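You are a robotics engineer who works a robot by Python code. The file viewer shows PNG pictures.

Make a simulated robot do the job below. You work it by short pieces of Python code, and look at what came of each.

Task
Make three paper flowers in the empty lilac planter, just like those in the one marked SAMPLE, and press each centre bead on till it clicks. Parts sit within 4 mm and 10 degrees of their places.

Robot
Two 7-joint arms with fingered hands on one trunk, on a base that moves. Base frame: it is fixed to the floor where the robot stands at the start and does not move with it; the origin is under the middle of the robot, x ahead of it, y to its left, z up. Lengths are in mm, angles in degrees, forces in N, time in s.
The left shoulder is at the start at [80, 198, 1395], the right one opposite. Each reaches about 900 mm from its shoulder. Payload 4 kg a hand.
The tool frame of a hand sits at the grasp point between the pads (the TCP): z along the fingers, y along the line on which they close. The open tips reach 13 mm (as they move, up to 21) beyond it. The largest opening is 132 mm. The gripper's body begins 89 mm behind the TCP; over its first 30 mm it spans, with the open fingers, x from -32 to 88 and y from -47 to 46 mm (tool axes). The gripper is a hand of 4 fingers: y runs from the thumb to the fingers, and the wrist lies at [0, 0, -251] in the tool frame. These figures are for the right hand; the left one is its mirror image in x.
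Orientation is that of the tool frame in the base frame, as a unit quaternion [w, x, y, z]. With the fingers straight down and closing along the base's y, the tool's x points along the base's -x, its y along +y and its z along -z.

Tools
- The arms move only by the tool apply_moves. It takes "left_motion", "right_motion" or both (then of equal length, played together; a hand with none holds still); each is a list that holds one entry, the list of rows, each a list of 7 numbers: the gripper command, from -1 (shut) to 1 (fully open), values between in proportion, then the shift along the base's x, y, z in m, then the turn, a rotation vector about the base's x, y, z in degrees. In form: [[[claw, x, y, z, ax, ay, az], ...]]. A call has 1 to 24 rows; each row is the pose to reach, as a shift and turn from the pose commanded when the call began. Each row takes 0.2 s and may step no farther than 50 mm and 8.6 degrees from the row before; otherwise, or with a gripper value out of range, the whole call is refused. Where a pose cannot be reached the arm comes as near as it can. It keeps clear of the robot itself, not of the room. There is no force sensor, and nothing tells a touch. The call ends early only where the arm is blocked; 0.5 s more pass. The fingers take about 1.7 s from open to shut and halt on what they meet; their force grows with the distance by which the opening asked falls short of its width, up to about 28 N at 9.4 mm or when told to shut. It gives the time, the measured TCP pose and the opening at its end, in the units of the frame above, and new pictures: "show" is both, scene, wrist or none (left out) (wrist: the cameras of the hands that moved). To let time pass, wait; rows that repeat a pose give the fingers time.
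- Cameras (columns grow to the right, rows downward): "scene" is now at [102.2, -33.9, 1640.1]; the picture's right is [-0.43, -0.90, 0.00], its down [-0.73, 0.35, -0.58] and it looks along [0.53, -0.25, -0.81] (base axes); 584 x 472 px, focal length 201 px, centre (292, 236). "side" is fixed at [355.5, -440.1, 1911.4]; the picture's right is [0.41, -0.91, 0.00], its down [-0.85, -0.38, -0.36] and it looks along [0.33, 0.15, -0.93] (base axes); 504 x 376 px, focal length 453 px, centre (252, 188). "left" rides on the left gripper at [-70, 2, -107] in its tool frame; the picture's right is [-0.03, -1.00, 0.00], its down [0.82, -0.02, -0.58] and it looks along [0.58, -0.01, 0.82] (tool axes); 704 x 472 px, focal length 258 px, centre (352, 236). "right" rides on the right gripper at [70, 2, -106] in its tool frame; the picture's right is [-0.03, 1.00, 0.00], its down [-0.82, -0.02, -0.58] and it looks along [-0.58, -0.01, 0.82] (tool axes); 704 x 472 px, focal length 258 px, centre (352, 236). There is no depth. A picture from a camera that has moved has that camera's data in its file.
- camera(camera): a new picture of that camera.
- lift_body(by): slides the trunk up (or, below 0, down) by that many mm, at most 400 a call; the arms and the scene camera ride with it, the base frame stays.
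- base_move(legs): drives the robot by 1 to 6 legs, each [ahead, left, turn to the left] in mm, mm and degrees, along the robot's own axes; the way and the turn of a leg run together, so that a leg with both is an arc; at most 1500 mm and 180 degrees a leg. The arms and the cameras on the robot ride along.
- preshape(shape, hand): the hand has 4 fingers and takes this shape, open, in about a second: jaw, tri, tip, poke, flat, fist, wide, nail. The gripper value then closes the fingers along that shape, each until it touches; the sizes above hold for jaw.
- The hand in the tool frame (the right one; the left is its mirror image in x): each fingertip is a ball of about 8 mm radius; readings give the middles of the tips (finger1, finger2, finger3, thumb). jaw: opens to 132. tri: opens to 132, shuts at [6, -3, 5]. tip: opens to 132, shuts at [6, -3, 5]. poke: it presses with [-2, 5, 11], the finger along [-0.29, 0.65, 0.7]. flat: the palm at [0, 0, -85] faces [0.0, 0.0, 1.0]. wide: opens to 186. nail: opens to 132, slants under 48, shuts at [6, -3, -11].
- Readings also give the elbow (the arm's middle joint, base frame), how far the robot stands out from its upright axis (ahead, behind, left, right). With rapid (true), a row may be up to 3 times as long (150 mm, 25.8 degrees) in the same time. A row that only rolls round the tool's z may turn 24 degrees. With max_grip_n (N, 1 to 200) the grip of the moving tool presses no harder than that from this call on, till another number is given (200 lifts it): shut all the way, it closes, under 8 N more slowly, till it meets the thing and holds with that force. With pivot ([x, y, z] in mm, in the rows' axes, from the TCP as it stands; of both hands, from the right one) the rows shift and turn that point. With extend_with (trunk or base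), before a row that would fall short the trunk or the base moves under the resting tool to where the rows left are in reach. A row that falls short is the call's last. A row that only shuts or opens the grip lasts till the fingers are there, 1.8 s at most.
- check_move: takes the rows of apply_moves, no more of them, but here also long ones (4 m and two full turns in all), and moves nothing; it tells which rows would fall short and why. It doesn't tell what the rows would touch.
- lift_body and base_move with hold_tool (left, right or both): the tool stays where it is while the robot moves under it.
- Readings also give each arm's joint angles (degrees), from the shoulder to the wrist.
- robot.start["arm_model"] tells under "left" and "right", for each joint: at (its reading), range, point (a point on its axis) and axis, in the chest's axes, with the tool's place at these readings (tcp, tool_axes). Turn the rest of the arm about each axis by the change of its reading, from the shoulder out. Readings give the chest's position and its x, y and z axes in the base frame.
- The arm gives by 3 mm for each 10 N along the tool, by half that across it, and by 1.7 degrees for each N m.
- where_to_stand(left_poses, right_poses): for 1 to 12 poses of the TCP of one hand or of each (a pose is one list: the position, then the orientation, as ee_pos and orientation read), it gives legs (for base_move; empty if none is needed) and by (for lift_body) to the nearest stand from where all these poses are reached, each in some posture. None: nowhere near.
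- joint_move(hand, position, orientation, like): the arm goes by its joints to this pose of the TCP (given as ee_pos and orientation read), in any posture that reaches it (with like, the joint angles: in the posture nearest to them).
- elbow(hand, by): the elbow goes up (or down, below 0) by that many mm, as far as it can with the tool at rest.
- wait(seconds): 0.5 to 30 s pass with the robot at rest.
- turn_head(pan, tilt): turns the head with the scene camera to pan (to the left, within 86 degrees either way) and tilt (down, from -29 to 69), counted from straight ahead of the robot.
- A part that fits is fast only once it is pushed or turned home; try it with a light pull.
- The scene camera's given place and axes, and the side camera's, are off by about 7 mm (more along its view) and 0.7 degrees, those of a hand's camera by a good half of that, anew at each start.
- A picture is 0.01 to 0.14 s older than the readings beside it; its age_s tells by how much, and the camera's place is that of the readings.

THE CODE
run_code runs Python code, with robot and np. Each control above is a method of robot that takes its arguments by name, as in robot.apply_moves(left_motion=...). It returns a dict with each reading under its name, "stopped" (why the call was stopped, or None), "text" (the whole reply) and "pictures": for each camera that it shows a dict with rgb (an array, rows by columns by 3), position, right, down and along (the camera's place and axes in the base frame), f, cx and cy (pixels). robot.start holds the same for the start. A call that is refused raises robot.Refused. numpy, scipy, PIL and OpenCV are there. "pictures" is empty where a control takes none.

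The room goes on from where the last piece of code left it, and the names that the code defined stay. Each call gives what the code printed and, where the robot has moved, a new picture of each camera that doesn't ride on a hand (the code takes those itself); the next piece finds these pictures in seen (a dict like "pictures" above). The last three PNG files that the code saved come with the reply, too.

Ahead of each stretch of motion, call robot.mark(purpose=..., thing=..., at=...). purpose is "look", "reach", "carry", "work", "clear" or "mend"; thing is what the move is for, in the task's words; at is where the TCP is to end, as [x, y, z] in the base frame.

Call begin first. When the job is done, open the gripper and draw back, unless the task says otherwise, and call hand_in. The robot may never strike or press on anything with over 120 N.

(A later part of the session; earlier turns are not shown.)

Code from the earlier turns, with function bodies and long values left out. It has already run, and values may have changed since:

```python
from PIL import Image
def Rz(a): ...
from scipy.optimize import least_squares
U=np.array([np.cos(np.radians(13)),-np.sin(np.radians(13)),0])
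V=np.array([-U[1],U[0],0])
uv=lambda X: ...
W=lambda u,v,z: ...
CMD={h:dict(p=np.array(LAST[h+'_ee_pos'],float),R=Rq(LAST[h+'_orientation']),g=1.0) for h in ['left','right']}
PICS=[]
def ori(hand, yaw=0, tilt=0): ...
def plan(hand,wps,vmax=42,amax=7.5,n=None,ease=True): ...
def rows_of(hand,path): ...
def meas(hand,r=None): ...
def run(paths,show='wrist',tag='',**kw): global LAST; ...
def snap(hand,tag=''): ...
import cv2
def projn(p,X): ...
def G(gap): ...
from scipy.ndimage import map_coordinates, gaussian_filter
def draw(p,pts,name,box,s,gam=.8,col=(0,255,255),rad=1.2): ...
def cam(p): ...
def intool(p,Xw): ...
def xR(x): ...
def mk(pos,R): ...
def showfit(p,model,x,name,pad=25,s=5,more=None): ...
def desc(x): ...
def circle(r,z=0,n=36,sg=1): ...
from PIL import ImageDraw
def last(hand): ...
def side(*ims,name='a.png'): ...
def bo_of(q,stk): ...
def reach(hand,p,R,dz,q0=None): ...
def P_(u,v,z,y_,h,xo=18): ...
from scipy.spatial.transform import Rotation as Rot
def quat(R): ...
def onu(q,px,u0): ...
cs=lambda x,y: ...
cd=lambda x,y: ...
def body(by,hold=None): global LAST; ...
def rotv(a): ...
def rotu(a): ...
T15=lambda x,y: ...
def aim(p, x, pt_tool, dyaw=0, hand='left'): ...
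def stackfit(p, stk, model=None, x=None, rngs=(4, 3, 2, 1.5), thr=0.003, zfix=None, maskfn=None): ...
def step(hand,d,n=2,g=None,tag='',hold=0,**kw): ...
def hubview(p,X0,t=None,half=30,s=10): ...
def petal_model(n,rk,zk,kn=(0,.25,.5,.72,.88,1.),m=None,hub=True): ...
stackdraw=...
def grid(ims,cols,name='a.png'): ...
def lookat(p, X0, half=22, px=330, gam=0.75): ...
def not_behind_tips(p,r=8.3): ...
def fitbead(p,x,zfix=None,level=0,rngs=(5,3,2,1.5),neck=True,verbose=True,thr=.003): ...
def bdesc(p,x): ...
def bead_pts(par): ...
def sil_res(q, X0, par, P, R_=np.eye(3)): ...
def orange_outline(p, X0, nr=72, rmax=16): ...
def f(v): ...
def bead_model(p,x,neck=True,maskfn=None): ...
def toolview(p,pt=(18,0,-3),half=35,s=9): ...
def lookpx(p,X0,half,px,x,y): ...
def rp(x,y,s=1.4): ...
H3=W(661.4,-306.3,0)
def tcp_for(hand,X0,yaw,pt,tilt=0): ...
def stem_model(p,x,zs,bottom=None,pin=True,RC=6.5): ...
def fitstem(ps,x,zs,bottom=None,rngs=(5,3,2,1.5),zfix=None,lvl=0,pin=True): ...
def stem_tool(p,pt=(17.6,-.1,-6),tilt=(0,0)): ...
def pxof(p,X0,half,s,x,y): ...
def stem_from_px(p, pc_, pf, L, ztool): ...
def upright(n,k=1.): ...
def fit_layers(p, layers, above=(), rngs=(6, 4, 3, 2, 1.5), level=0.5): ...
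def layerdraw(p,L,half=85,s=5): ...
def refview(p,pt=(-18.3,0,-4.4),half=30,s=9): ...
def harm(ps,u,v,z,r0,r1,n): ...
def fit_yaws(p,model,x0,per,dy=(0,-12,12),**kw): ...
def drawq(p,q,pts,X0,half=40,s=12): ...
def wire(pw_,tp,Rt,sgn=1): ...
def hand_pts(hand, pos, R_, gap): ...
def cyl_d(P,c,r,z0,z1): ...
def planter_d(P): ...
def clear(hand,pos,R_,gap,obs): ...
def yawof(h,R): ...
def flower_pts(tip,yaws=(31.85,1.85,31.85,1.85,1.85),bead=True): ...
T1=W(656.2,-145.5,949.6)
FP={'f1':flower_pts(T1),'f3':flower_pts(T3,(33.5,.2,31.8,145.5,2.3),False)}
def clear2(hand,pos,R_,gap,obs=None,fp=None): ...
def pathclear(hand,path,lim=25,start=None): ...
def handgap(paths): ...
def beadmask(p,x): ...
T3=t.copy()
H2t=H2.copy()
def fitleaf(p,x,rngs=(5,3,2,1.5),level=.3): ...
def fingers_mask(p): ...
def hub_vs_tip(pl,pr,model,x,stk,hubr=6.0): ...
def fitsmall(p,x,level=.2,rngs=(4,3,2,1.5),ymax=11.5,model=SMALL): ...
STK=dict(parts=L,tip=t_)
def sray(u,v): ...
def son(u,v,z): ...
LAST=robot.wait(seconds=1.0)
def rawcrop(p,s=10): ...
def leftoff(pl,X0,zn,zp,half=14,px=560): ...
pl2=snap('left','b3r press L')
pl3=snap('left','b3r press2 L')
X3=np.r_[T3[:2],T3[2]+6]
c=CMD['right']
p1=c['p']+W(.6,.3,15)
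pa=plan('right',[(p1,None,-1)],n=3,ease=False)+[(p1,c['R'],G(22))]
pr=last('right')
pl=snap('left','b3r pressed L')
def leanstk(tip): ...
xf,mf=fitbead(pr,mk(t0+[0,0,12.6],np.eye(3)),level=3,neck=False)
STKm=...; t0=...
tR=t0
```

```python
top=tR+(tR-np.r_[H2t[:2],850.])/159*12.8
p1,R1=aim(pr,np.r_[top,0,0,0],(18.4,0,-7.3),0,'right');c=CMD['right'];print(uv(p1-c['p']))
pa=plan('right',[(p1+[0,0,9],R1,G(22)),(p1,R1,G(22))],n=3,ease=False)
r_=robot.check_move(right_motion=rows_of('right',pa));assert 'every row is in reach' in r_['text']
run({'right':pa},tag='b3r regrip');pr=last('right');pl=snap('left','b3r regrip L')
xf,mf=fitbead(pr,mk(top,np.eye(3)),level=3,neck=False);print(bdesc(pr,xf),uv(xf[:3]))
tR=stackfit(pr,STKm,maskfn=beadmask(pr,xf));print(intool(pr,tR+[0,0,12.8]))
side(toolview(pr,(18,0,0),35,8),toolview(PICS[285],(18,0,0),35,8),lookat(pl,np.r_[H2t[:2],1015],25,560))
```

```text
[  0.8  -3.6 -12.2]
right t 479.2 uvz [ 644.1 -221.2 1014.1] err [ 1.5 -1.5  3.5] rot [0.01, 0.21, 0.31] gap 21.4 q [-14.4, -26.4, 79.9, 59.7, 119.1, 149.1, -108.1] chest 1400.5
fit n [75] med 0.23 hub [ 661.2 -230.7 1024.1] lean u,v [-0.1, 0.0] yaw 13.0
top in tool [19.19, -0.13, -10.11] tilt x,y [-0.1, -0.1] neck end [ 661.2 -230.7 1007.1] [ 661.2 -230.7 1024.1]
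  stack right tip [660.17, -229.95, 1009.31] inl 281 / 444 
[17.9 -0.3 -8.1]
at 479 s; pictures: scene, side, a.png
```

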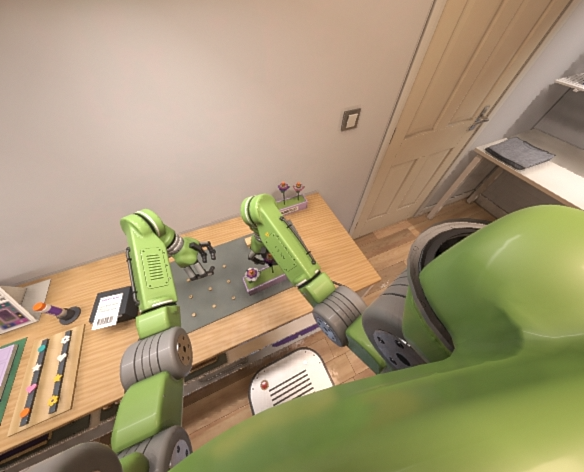

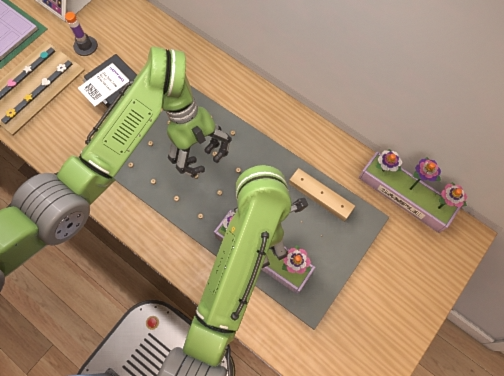

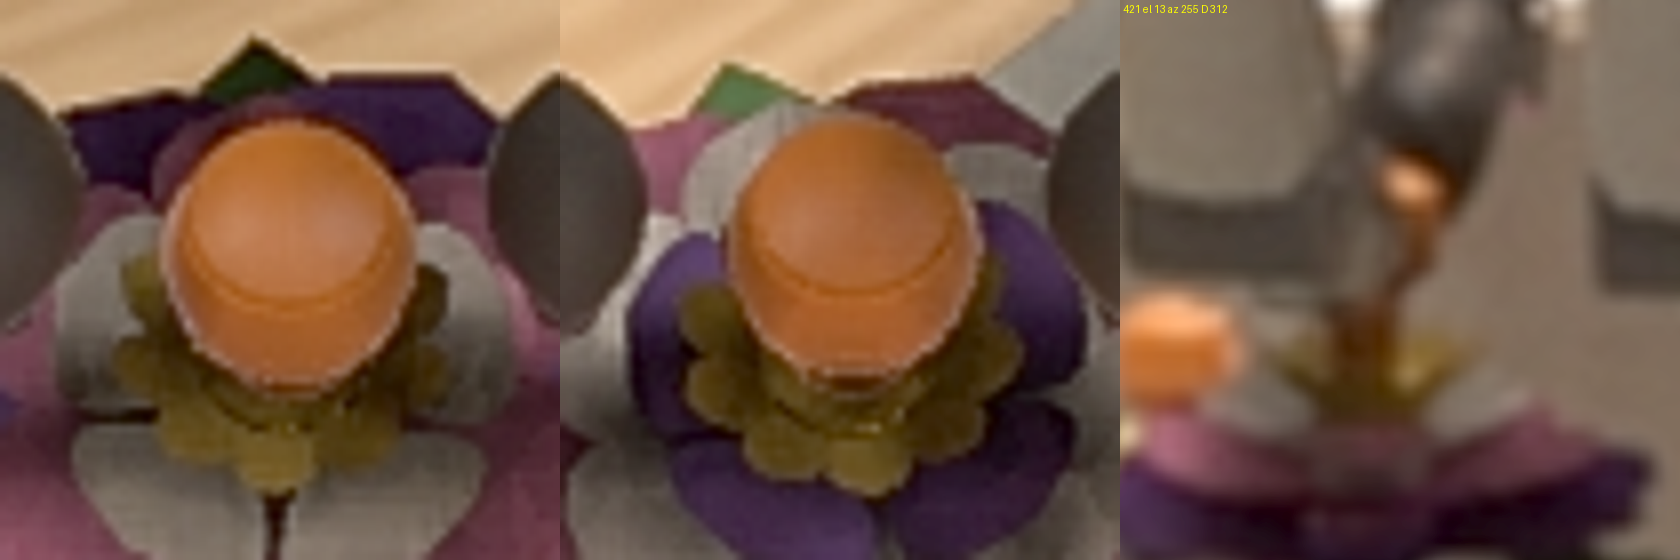

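```python
c=CMD['right'];robot.mark(purpose='work',thing='centre bead',at=np.round(meas('right')[0]+[0,0,3.5]).tolist())
run({'right':[(c['p'],c['R'],-1.0)]*3},tag='b3r pinch',max_grip_n=1.5);pr0=last('right');pl0=snap('left','b3r pinch L');print(LAST['right_fingertips'])
t_0=stackfit(pr0,STKm,maskfn=beadmask(pr0,xf));print(intool(pr0,t_0))
step('right',W(0,0,3.8),n=2,tag='b3r pull');pr=last('right');pl=snap('left','b3r pull L');print(LAST['right_fingertips'])
t_1=stackfit(pr,STKm,maskfn=beadmask(pr,xf));print(intool(pr,t_1))
def both(p):
    q=dict(p)
    for k in('position','right','down','along'): q[k]=pl0[k]
    return lookat(q,np.r_[H2t[:2],1000],40,560)
grid([toolview(pr0,(18,0,5),56,5),toolview(pr,(18,0,5),56,5),both(pl0),both(pl)],2)
```

```text
right t 480.7 uvz [ 644.  -220.7 1014.6] err [ 1.5 -0.9  4. ] rot [0.12, 0.17, 0.31] gap 5.1 q [-14.4, -26.4, 80.0, 59.8, 119.1, 149.1, -108.1] chest 1400.6
[[18.0, 12.8, -11.4], [-17.6, 7.3, -10.8], [-18.2, -6.9, -11.2], [19.3, -13.1, -10.0]]
  stack right tip [659.77, -227.96, 1009.48] inl 226 / 446 
[17.8 -0.6  5.6]
right t 481.4 uvz [ 644.5 -220.7 1017.6] err [ 1.9 -1.   3.2] rot [0.12, 0.17, 0.31] gap 4.8 q [-14.4, -26.6, 80.9, 59.4, 118.6, 149.7, -108.6] chest 1400.5
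[[18.0, 12.8, -11.4], [-17.6, 7.3, -10.8], [-18.2, -6.9, -11.2], [19.3, -13.1, -10.0]]
  stack right tip [659.48, -228.19, 1012.64] inl 230 / 448 
[17.9 -0.6  5.7]
at 482 s; pictures: scene, side, a.png
```

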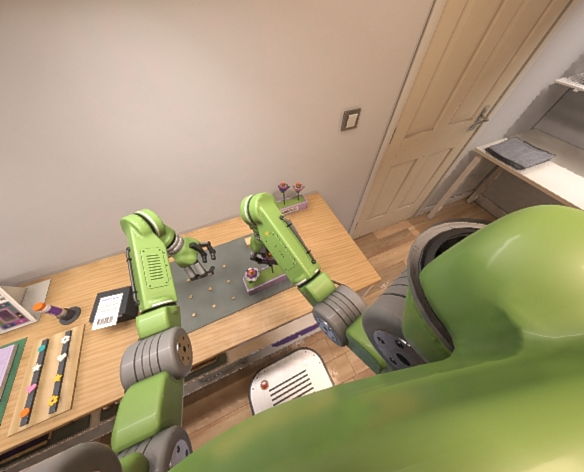

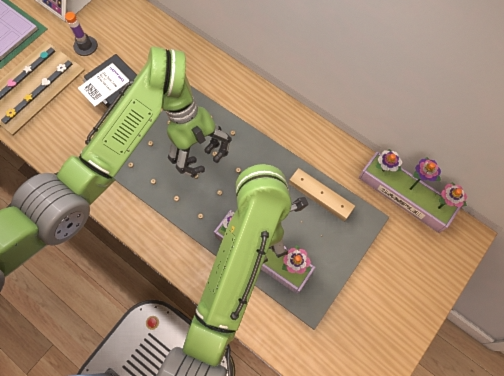

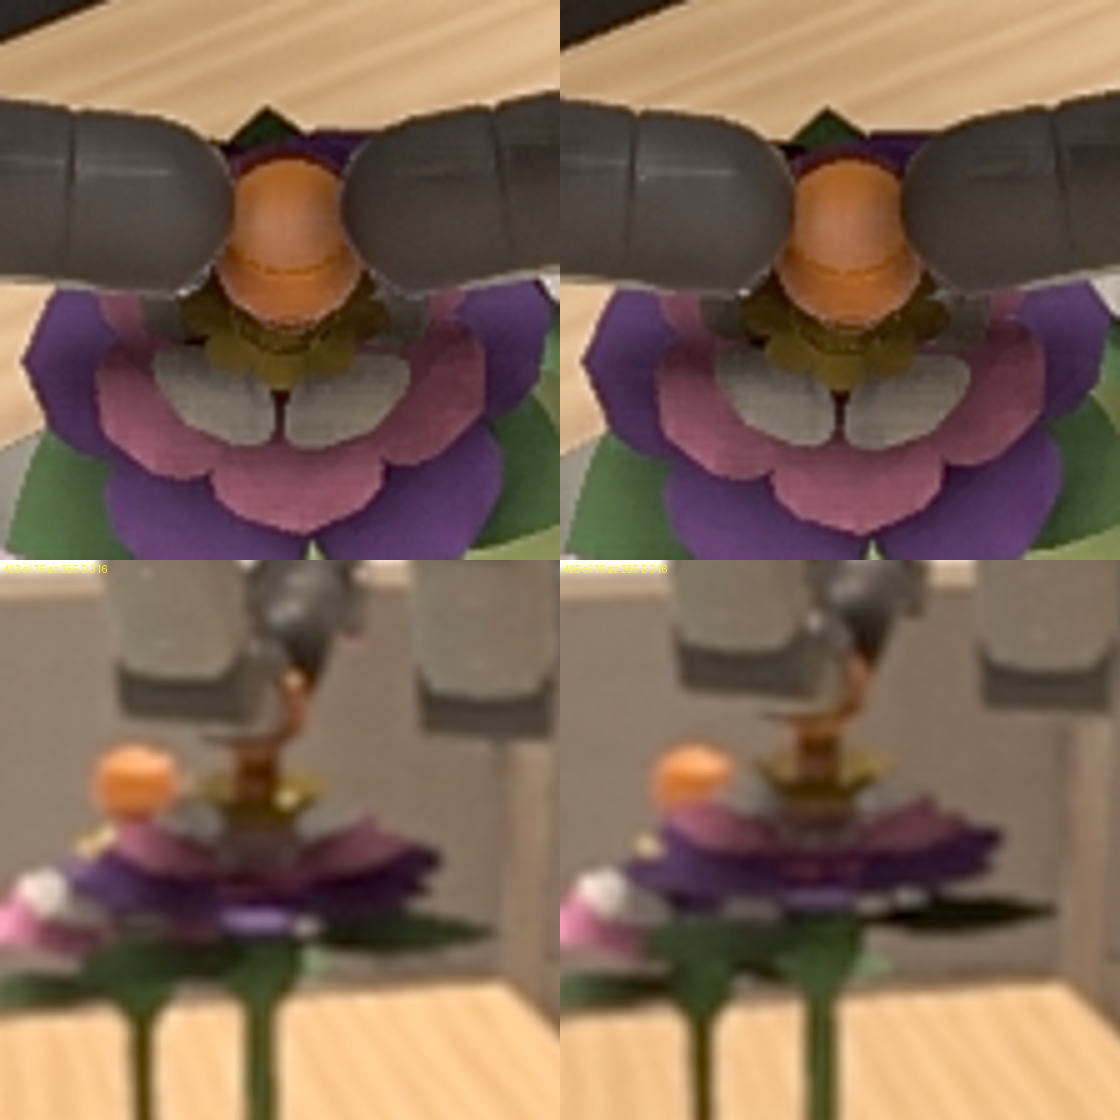

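```python
p419=[p for p in PICS if p['tag']=='b3r pressed'][-1]
S=leanstk(W(659.16,-229.91,1009.15));print([len(m[0]) for m,x_ in S['parts']],[desc(x_) for m,x_ in S['parts']])
xb0,_=fitbead(p419,mk(S['tip']+[0,0,12.8],np.eye(3)),level=3,neck=False,verbose=False)
BM=(np.vstack([circle(7.5,-4.1,32)[0]]),np.vstack([circle(7.5,-4.1,32)[1]]))
out=fit_layers(p419,S['parts'],above=[(BM,xb0)],rngs=(3,2,1.5))
# where the stem enters the foam, from the hover pictures of this hand
for p in [q for q in PICS if q['tag'] in('b3r upright','b3r righted','b3r over','b3 over')]:
    print(p['i'],p['tag'])
ims=[]
for p in [q for q in PICS if q['tag'] in('b3r upright','b3r righted','b3r over','b3 over')]:
    c_=np.array([704,472])-projn(cam(p),H2t)
    ims.append(draw(p,projn(cam(p),circle(3,n=16)[0]+H2t),None,(int(c_[0])-15,int(c_[1])-15,int(c_[0])+15,int(c_[1])+15),14,.7))
side(*ims)
```

```text
[148, 158, 180, 180, 174] ['hub [ 658.3 -229.9 1004.2] lean u,v [1.3, -2.6] yaw 3.3', 'hub [ 659.5 -230.6 1001. ] lean u,v [1.3, -2.8] yaw 147.7', 'hub [ 658.9 -229.7  995.7] lean u,v [1.1, -2.3] yaw 33.9', 'hub [ 658.5 -229.1  990.7] lean u,v [0.6, -2.5] yaw 5.9', 'hub [ 659.4 -229.   987. ] lean u,v [0.1, -1.8] yaw 34.4']
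   68 hub [ 658.4 -229.9 1004.3] lean u,v [1.7, -2.4] yaw 3.1
   105 hub [ 659.1 -230.3 1000.9] lean u,v [2.1, -2.6] yaw 147.8
   117 hub [ 658.8 -229.7  995.6] lean u,v [1.1, -1.9] yaw 34.0
   98 hub [ 658.7 -229.2  990.9] lean u,v [0.4, -1.6] yaw 6.2
   43 hub [ 659.5 -229.8  988.3] lean u,v [0.3, -2.0] yaw 34.4
389 b3 over
400 b3r over
402 b3r upright
408 b3r righted
at 482 s; pictures: a.png
```

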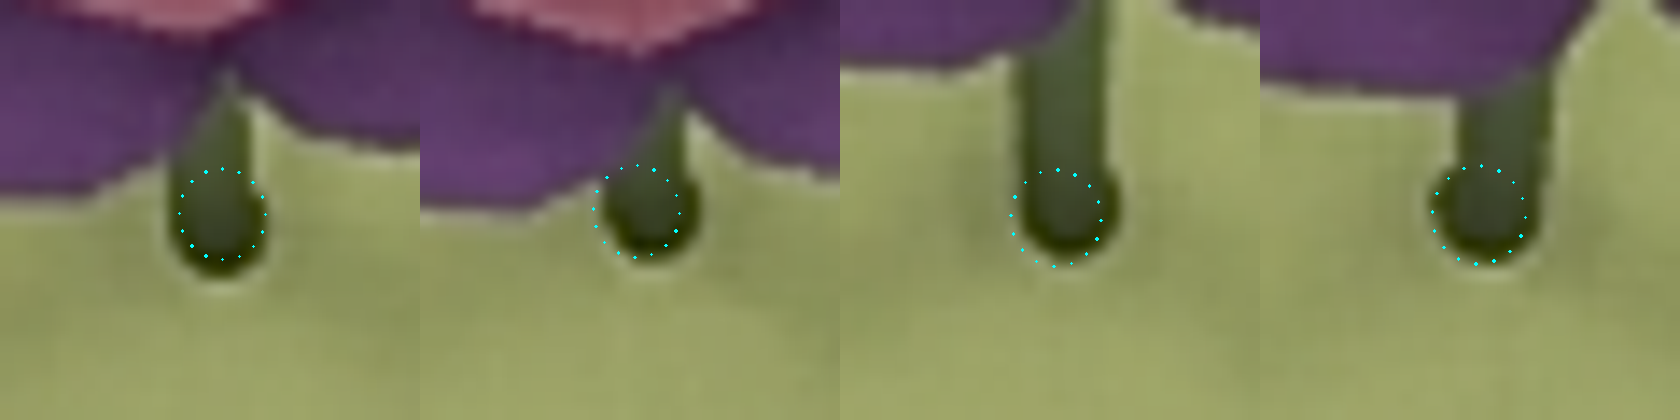

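```python
c=CMD['right'];pt=np.array([17.9,-.6,0.]);D=Rz(-2.5);R1=D@c['R']
pb=c['p']+c['R']@pt+W(-.9,3.2,0);p1=pb-R1@pt
pa=plan('right',[(p1+[0,0,-1],R1,-1),(p1+[0,0,-4.8],R1,-1)],n=3,ease=False)
r_=robot.check_move(right_motion=rows_of('right',pa));assert 'every row is in reach' in r_['text']
robot.mark(purpose='carry',thing='tall flower',at=np.round(p1).tolist())
run({'right':pa},tag='f2 down');pr=last('right');pl=snap('left','f2 down L')
def turnstk(S,a):
    S2=dict(S);S2['parts']=[(m,mk(S['tip']+Rz(a)@(x_[:3]-S['tip']),Rz(a)@xR(x_))) for m,x_ in S['parts']];return S2
STKm=turnstk(leanstk(W(658.9,-225.1,1009.2)),-2.5)
xh=mk(STKm['tip']+[0,0,12.8],np.eye(3))
tR=stackfit(pr,STKm,maskfn=beadmask(pr,xh));print(intool(pr,tR))
line=np.array([W(658.9,-225.3,876.7)+[0,0,z] for z in range(0,150,8)])
c_=np.array([704,472])-projn(cam(pr),H2t+[0,0,70])
im=draw(pr,projn(cam(pr),line),None,(int(c_[0])-80,int(c_[1])-90,int(c_[0])+80,int(c_[1])+70),4,.7)
side(im,stackdraw(pr,STKm,tR,half=70,s=4),lookat(pl,H2t+[0,0,70],90,640))
```

```text
right t 483.0 uvz [ 642.6 -216.9 1012.9] err [ 0.5 -1.1  3.3] rot [0.17, 0.28, 0.34] gap 5.0 q [-15.0, -25.8, 79.1, 60.1, 118.7, 149.5, -105.4] chest 1400.6
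  stack right tip [659.9, -224.51, 1010.02] inl 237 / 451 
[18.  -0.4  4.6]
at 483 s; pictures: scene, side, a.png
```

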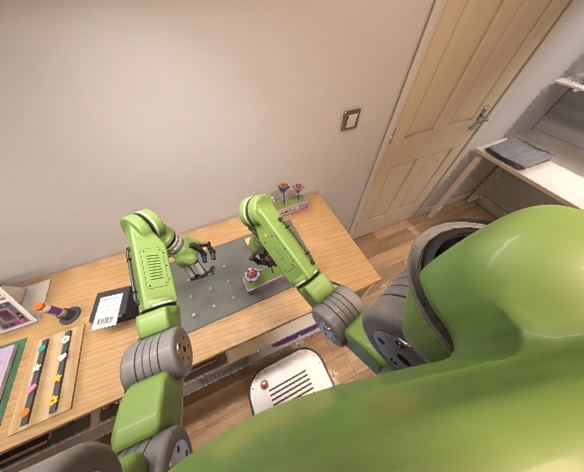

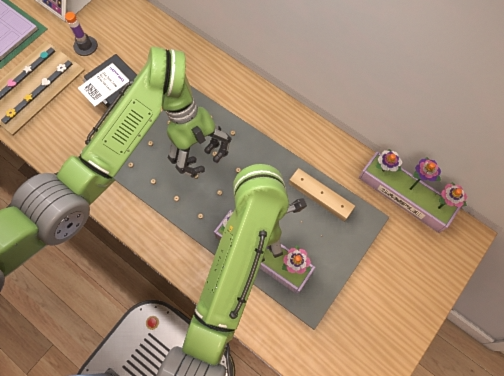

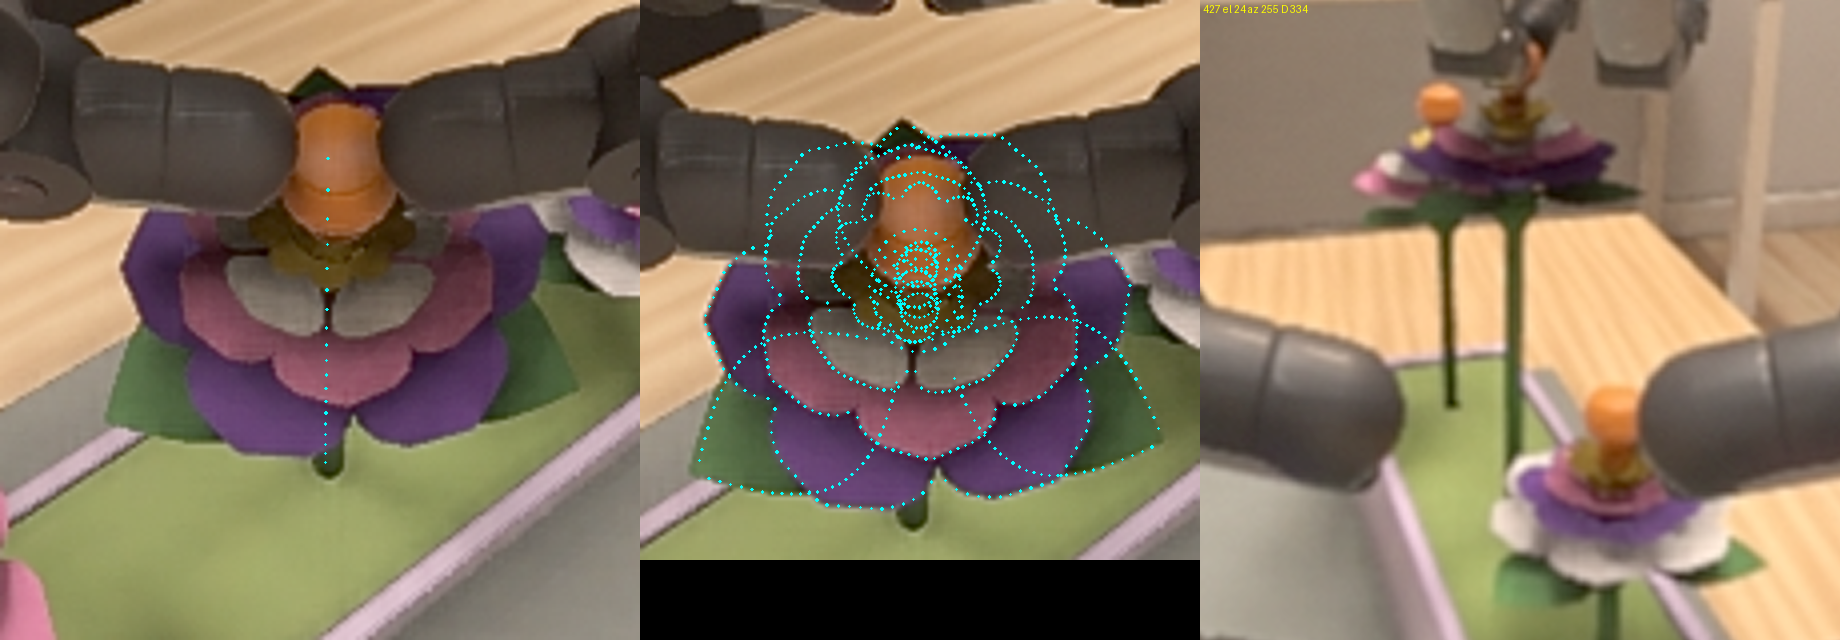

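```python
c=CMD['right'];p1=c['p']+[0,0,38]
pa=[(c['p'],c['R'],G(24))]+[(a[0],a[1],G(24)) for a in plan('right',[(p1,None,G(24))],n=4)]
r_=robot.check_move(right_motion=rows_of('right',pa));print(r_['text']);assert 'every row is in reach' in r_['text']
robot.mark(purpose='clear',thing='tall flower',at=np.round(p1).tolist())
run({'right':pa},tag='f2 done');pr=last('right');pl=snap('left','f2 done L')
xh=mk(STKm['tip']+[0,0,12.8],np.eye(3))
tR=stackfit(pr,STKm,maskfn=beadmask(pr,xh))
side(stackdraw(pr,STKm,tR,half=70,s=4),lookat(pl,H2t+[0,0,70],90,640));side(Image.fromarray(pr['rgb'][::-1,::-1]).resize((1408,944),Image.BICUBIC),name='b.png')
```

```text
every row is in reach
right fingertips at the last pose, as now bent (base frame): [[583.0, -377.0, 1062.0], [560.0, -349.0, 1062.0], [570.0, -339.0, 1062.0], [601.0, -360.0, 1062.0]]
right t 485.8 uvz [ 642.  -218.2 1050. ] err [ 0.  -2.3  2.4] rot [0.11, 0.43, 0.34] gap 23.9 q [-14.9, -27.9, 89.1, 54.4, 113.5, 155.7, -110.6] chest 1400.6
  stack right tip [659.98, -228.51, 1010.17] inl 370 / 467
at 486 s; pictures: scene, side, a.png, b.png
```

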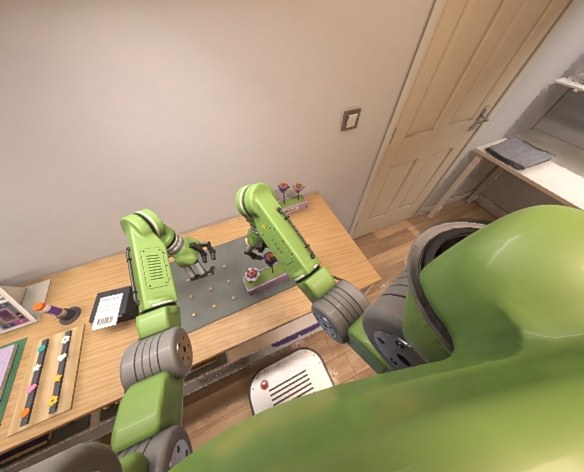

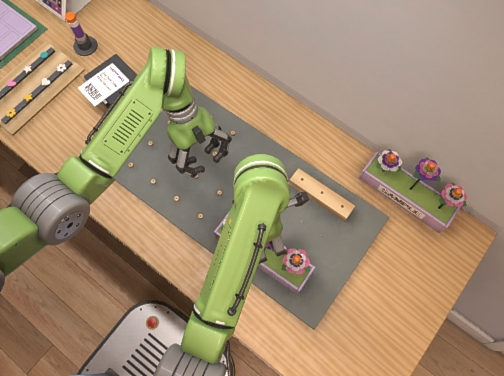

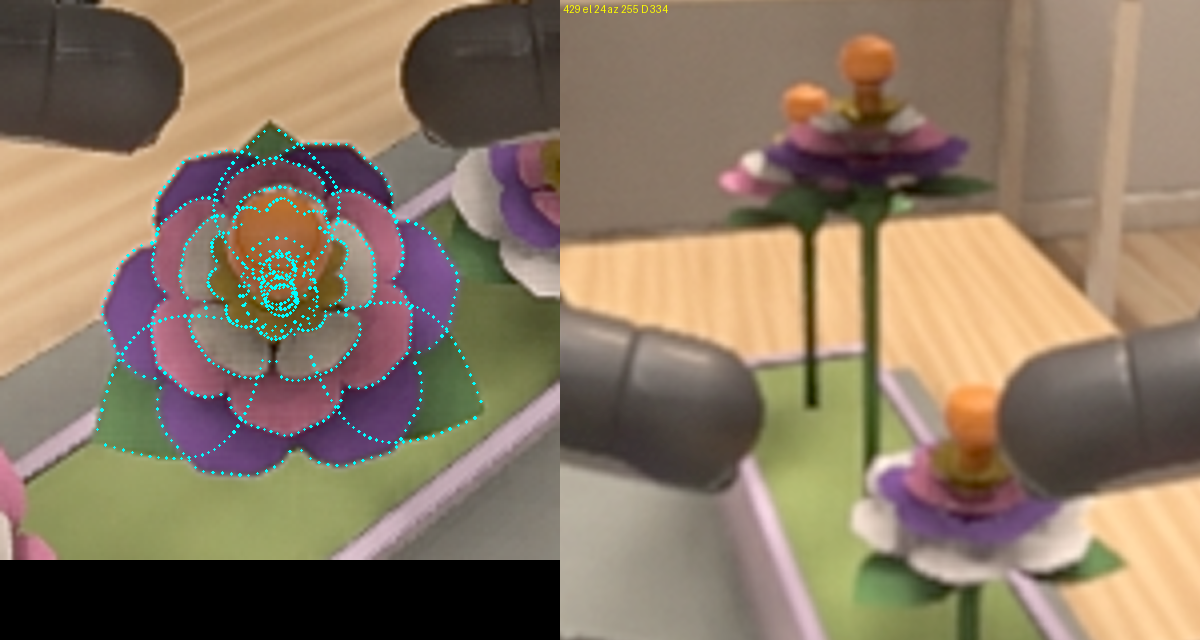

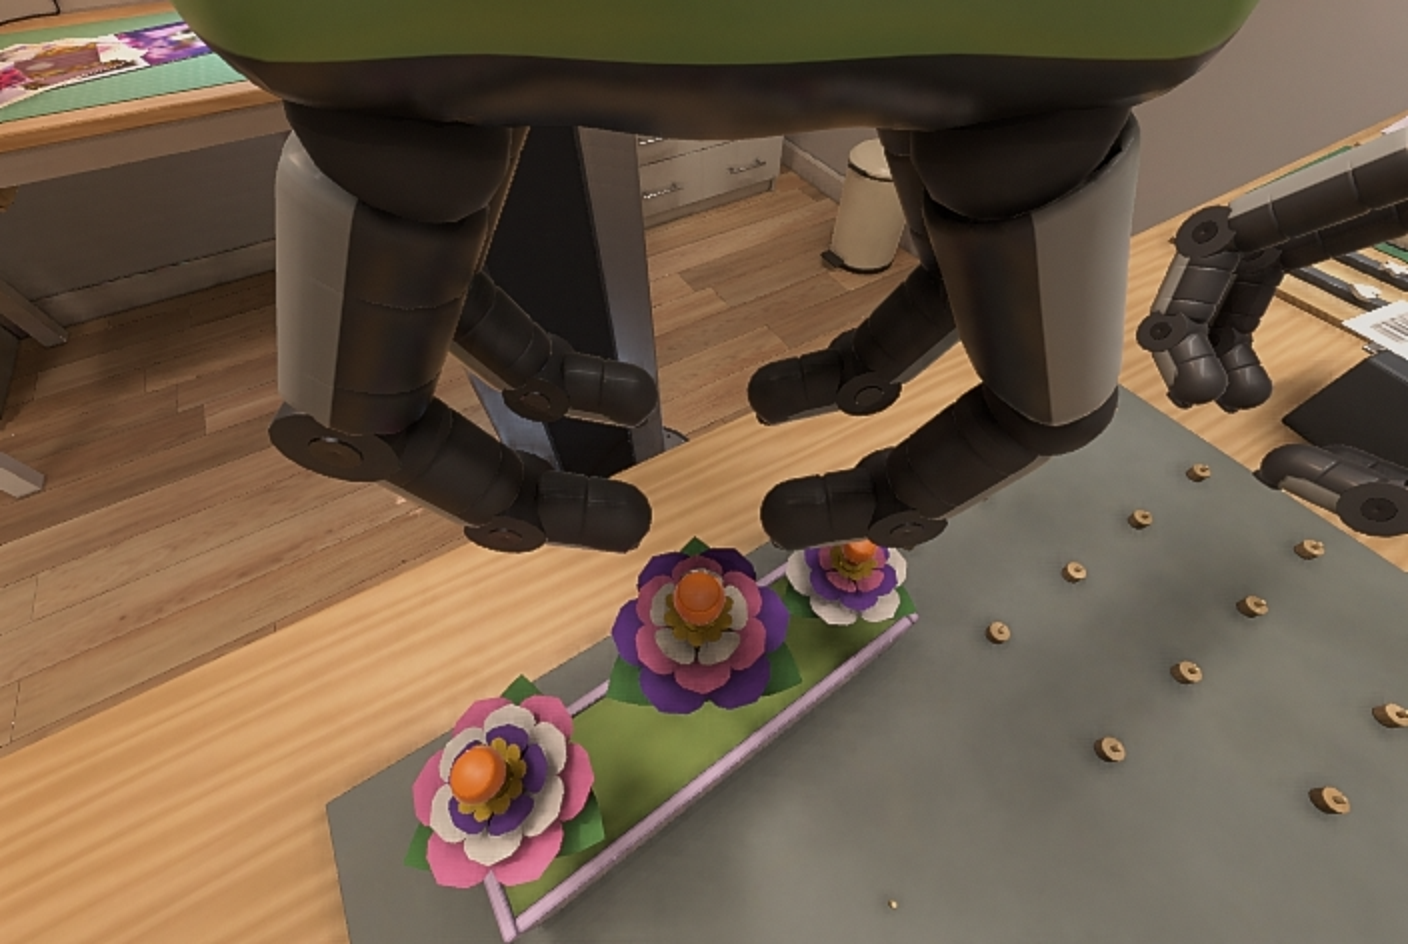

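```python
def ortho(p,z,u0=620,u1=720,v0=-360,v1=-95,k=4):
    uu,vv=np.meshgrid(np.arange(u0,u1,1/k),np.arange(v0,v1,1/k),indexing='ij');P=uu[...,None]*U+vv[...,None]*V+[0,0,z]
    px=projn(cam(p),P).astype(np.float32);return cv2.remap(p['rgb'],px[...,0]-.5,px[...,1]-.5,cv2.INTER_CUBIC)
refs=[q for q in PICS if q['tag'] in('b3 over','b3r over','b3r upright','b3r righted','f2 down')]
ims=[]
for p in refs+[pr]:
    a=ortho(p,882);im=Image.fromarray((255*(a/255.)**.7).astype(np.uint8));ImageDraw.Draw(im).text((3,3),str(p['i']),fill=(255,255,0));ims.append(im.resize((im.width*3//4,im.height*3//4)))
grid(ims,2)
g=lambda p:gaussian_filter(ortho(p,882).astype(np.float32),(1.5,1.5,0))
cur=g(pr)
def corner_shift(p,u,v,h=7):
    a=g(p);i,j=int((u-620)*4),int((v+360)*4);h=int(h*4);t=a[i-h:i+h,j-h:j+h];s=cur[i-h-16:i+h+16,j-h-16:j+h+16]
    m=cv2.matchTemplate(s,t,cv2.TM_CCOEFF_NORMED);y,x_=np.unravel_index(m.argmax(),m.shape);return (y-16)/4,(x_-16)/4,round(float(m.max()),2)
def holepos(p):
    a=ortho(p,876.7,650,668,-234,-216,10).astype(float);gch=gaussian_filter(a[...,1],1.5);m=(gch<(np.percentile(gch,80)+gch.min())/2).astype(np.uint8)
    # the near half of the dark rim is free of the stem: fit a circle to it
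    cs,_=cv2.findContours(m,cv2.RETR_LIST,cv2.CHAIN_APPROX_NONE);P=np.vstack([c[:,0] for c in cs])[:,::-1]/10+[650,-234]
    c0=np.array([658.8,-225.5]);dirn=uv(cam(p)['position'])[:2]-c0;dirn/=np.linalg.norm(dirn)
    for _ in range(3):
        k=(np.linalg.norm(P-c0,axis=1)<5)&((P-c0)@dirn>-.7);r_=least_squares(lambda v:np.linalg.norm(P[k]-v[:2],axis=1)-v[2],np.r_[c0,3.5],loss='cauchy',f_scale=.3);c0=r_.x[:2]
    return r_.x
for p in refs:
    s1=corner_shift(p,695,-338);s2=corner_shift(p,686,-111,6);h=holepos(p)
    print(p['i'],s1,s2,np.round(h,2).tolist(),'-> hole now',np.round(h[:2]+(np.array(s1[:2])+s2[:2])/2,2).tolist())
print('tip',np.round(uv(tR),2).tolist())
```

```text
389 (np.float64(0.25), np.float64(1.0), 0.98) (np.float64(0.0), np.float64(2.0), 0.89) [658.96, -226.38, 3.39] -> hole now [659.09, -224.88]
400 (np.float64(0.25), np.float64(-0.25), 0.99) (np.float64(-0.5), np.float64(-0.5), 0.84) [658.81, -224.69, 3.39] -> hole now [658.69, -225.06]
402 (np.float64(4.0), np.float64(-4.0), 0.59) (np.float64(0.5), np.float64(0.25), 0.84) [658.12, -224.6, 3.49] -> hole now [660.37, -226.47]
408 (np.float64(4.0), np.float64(-4.0), 0.66) (np.float64(0.5), np.float64(1.0), 0.73) [658.19, -224.97, 3.6] -> hole now [660.44, -226.47]
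426 (np.float64(3.0), np.float64(-1.0), 0.8) (np.float64(-0.5), np.float64(0.25), 0.79) [659.16, -224.59, 3.57] -> hole now [660.41, -224.97]
tip [659.98, -228.51, 1010.17]
at 486 s; pictures: a.png
```

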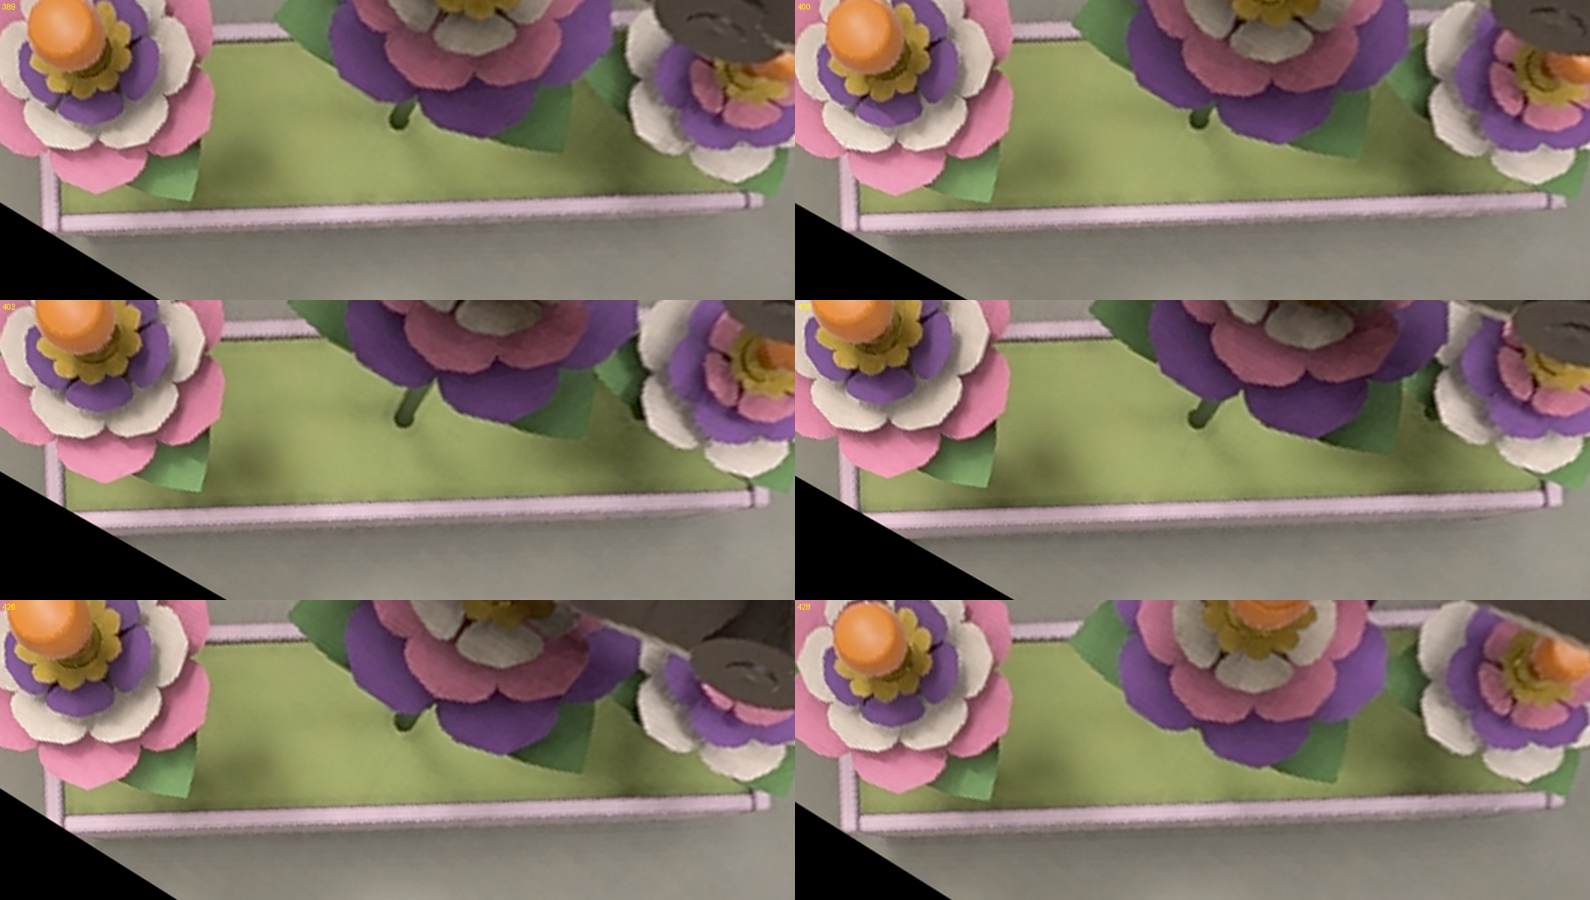

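```python
for nm,T,H in(('f3',T3,H3),('f1',T1,T1)):
    for p in(pr,PICS[400],PICS[389]):
        try:
            x_,m_=fitbead(p,mk(T+[0,0,12.7],np.eye(3)),zfix=T[2]+12.7,level=3,neck=False,verbose=False);print(nm,p['i'],np.round(uv(x_[:3]),2).tolist(),'hole',np.round(uv(H)[:2],1).tolist(),len(m_[0]))
        except Exception as e: print(nm,p['i'],e)
x3,m3=fitbead(pr,mk(T3+[0,0,12.7],np.eye(3)),zfix=T3[2]+12.7,level=3,neck=False,verbose=False)
x2,m2=fitbead(pr,mk(tR+[0,0,12],np.eye(3)),zfix=1021.9,level=3,neck=False,verbose=False);print('f2',uv(x2[:3]))
ims=[showfit(pr,m3,x3,None,s=7),showfit(pr,m2,x2,None,s=7)]
# left camera: plumb lines
for H,zt in((T1,962),(W(658.9,-225.0,0),1022),(T3,992)):
    X0=np.r_[H[:2],940];im=lookat(pl,X0,95,600).convert('RGB');d=ImageDraw.Draw(im)
    for y in range(0,600,12): d.point([(300,y),(300,y+1),(299,y),(299,y+1)],fill=(0,255,255))
    ims.append(im)
side(*ims[:2]);side(*ims[2:],name='b.png')
```

```text
f3 428 [661.1, -305.61, 992.34] hole [661.4, -306.3] 69
f3 400 [660.58, -305.53, 992.4] hole [661.4, -306.3] 75
f3 389 [661.29, -306.65, 992.42] hole [661.4, -306.3] 74
f1 428 [656.08, -145.04, 962.29] hole [656.2, -145.5] 77
f1 400 [656.44, -144.49, 962.32] hole [656.2, -145.5] 76
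f1 389 [653.96, -143.46, 962.3] hole [656.2, -145.5] 78
f2 [ 659.6 -228.7 1022. ]
at 486 s; pictures: a.png, b.png
```

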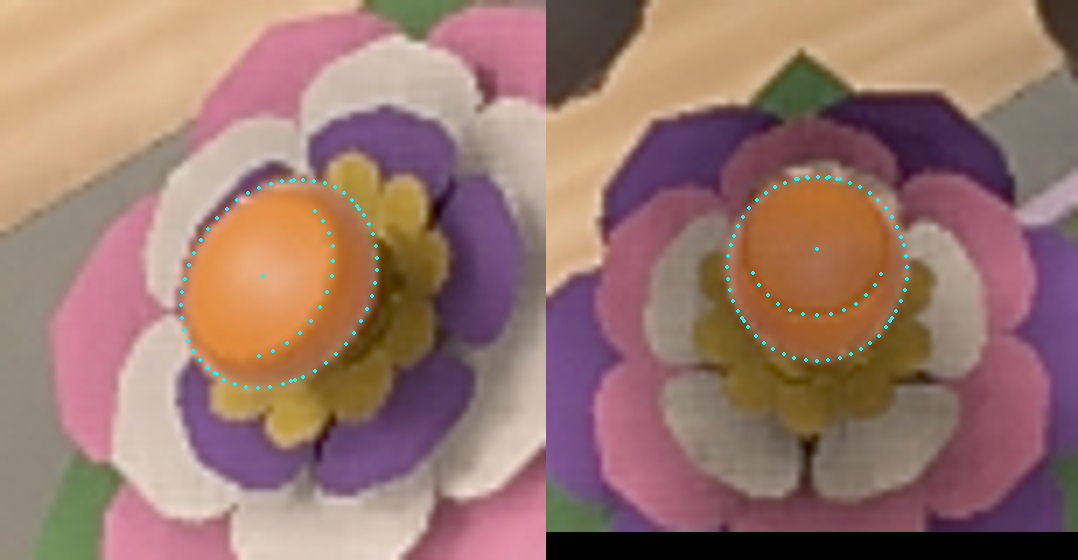

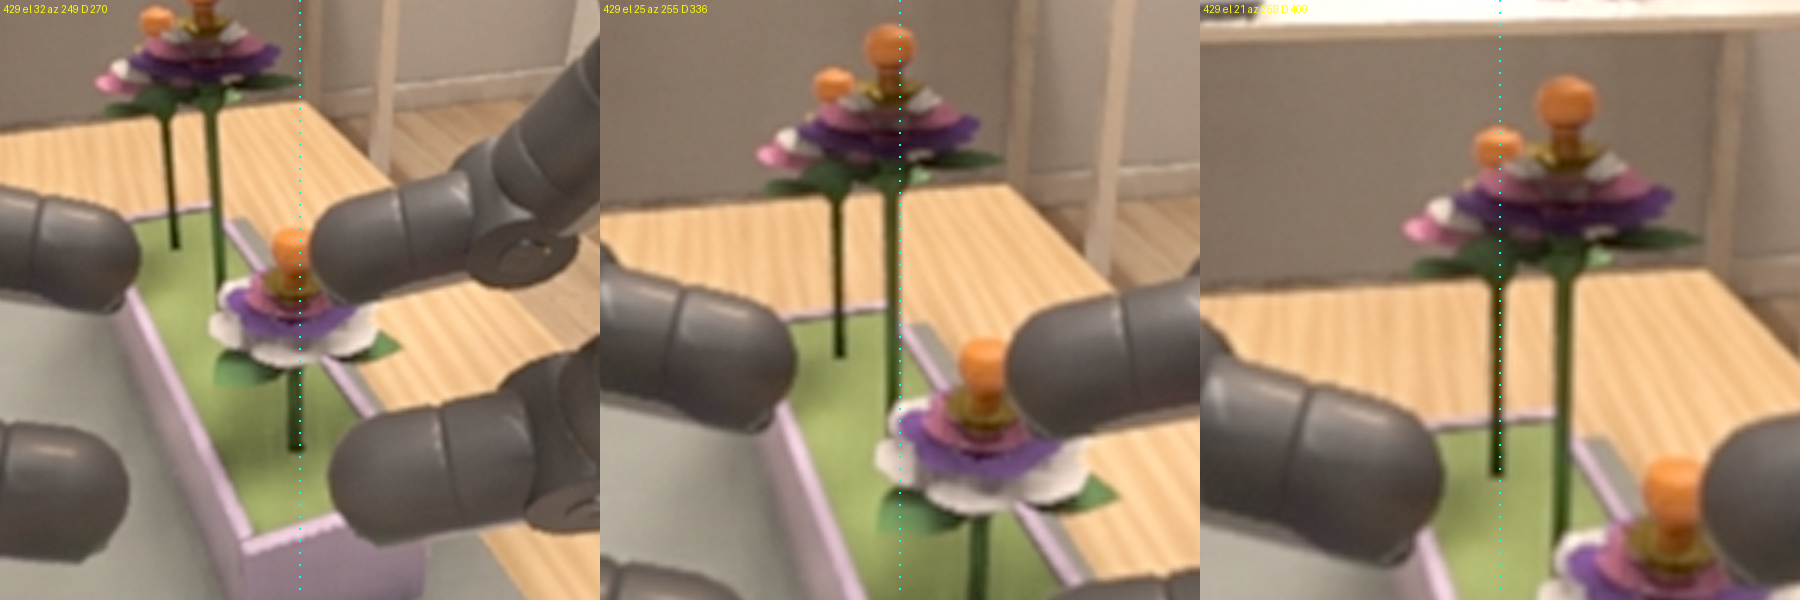

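```python
top=W(659.6,-228.7,1022.0);FP['f2']=np.vstack([m[0]@xR(x_).T+x_[:3]+tR-STKm['tip'] for m,x_ in STKm['parts']])
Rg=ori('right',188);eo=W(1.2,-1.6,3.2)
p1=top-Rg@np.array([18.3,2.5,-8.0])-eo;print(uv(p1))
c=CMD['right'];pt=np.array([18.3,0,0])
wps=[]
for f_,dz in((.5,None),(1,22),(1,0)):
    R_=ori('right',149.5+38.5*f_);pb=(c['p']+c['R']@pt)*(1-f_)+(p1+Rg@pt)*f_;pb[2]=c['p'][2]-6 if dz is None else p1[2]+dz;wps.append((pb-R_@pt,R_,G(24)))
pa=plan('right',wps,vmax=10,amax=8);print(len(pa),[np.round(uv(a[0])).tolist() for a in pa]);pathclear('right',pa,30);handgap({'right':pa})
r_=robot.check_move(right_motion=rows_of('right',pa));print(r_['text'])
```

```text
[ 639.9 -227.2 1010.8]
9 [[641.0, -217.0, 1047.0], [641.0, -219.0, 1044.0], [640.0, -221.0, 1042.0], [640.0, -223.0, 1039.0], [640.0, -226.0, 1037.0], [640.0, -227.0, 1032.0], [640.0, -227.0, 1026.0], [640.0, -227.0, 1016.0], [640.0, -227.0, 1011.0]]
right {'stem2': (7.1, 9), 'lv2': (12.8, 9), 'top2': (3.8, 9), 'f2': (5.2, 9)}
hand gap [125, 126, 128, 129, 129, 129, 126, 123, 121]
every row is in reach
right fingertips at the last pose, as now bent (base frame): [[590.0, -388.0, 1025.0], [554.0, -385.0, 1025.0], [557.0, -345.0, 1025.0], [594.0, -348.0, 1025.0]]
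at 486 s; pictures: scene, side
```

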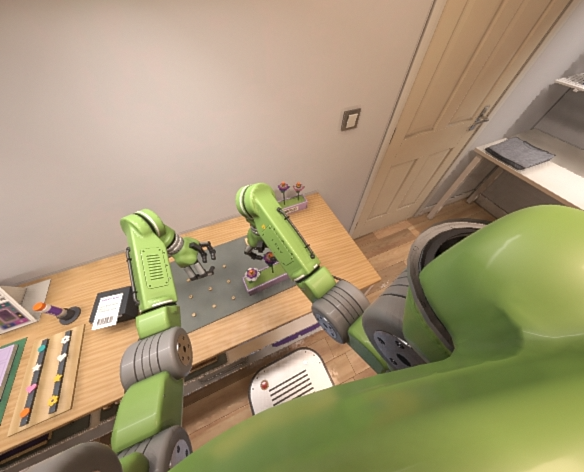

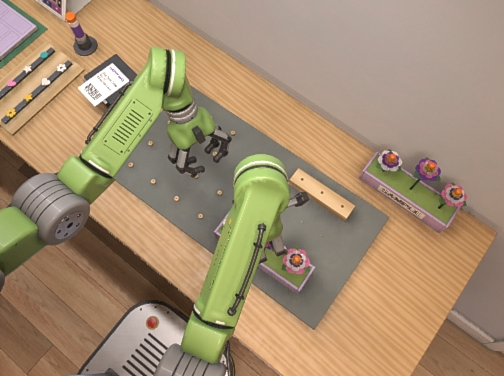

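```python
pa=plan('right',wps,vmax=16,amax=8.3);print(len(pa))
robot.mark(purpose='mend',thing='tall flower',at=np.round(p1).tolist())
run({'right':pa},tag='f2 beside');pr=last('right');pl=snap('left','f2 beside L');print(LAST['right_fingertips'])
STKm=turnstk(leanstk(W(659.6,-228.4,1009.2)),-2.5)
xf,mf=fitbead(pr,mk(top,np.eye(3)),level=3,neck=False);print(bdesc(pr,xf),uv(xf[:3]))
tR=stackfit(pr,STKm,maskfn=beadmask(pr,xf));print(intool(pr,tR+[0,-.3,12.8]));print('hole',holepos(pr))
line=np.array([W(658.9,-225.0,876.7)+[0,0,z] for z in range(0,150,8)])
c_=np.array([704,472])-projn(cam(pr),H2t+[0,0,70])
im=draw(pr,projn(cam(pr),line),None,(int(c_[0])-80,int(c_[1])-90,int(c_[0])+80,int(c_[1])+70),5,.7)
side(im,lookat(pl,H2t+[0,0,70],90,800))
```

```text
8
right t 488.3 uvz [ 640.8 -228.7 1014.5] err [ 0.8 -1.5  3.7] rot [-0.1, 0.35, 0.07] gap 23.9 q [-13.6, -30.1, 87.1, 54.6, 121.4, 146.0, -142.5] chest 1395.3
[[17.8, 20.0, -11.2], [-18.1, 20.0, -10.4], [-17.7, -20.1, -11.1], [19.1, -19.1, -11.4]]
fit n [74] med 0.22 hub [ 659.9 -228.9 1023.1] lean u,v [-0.0, -0.0] yaw 13.0
top in tool [19.03, 4.74, -8.65] tilt x,y [-0.4, 0.1] neck end [ 659.9 -228.9 1006.1] [ 659.9 -228.9 1023.1]
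  stack right tip [659.49, -228.86, 1009.28] inl 264 / 447 
[18.7  5.  -7.6]
hole [-498.3 -921.6 1352.9]
at 488 s; pictures: scene, side, a.png
```

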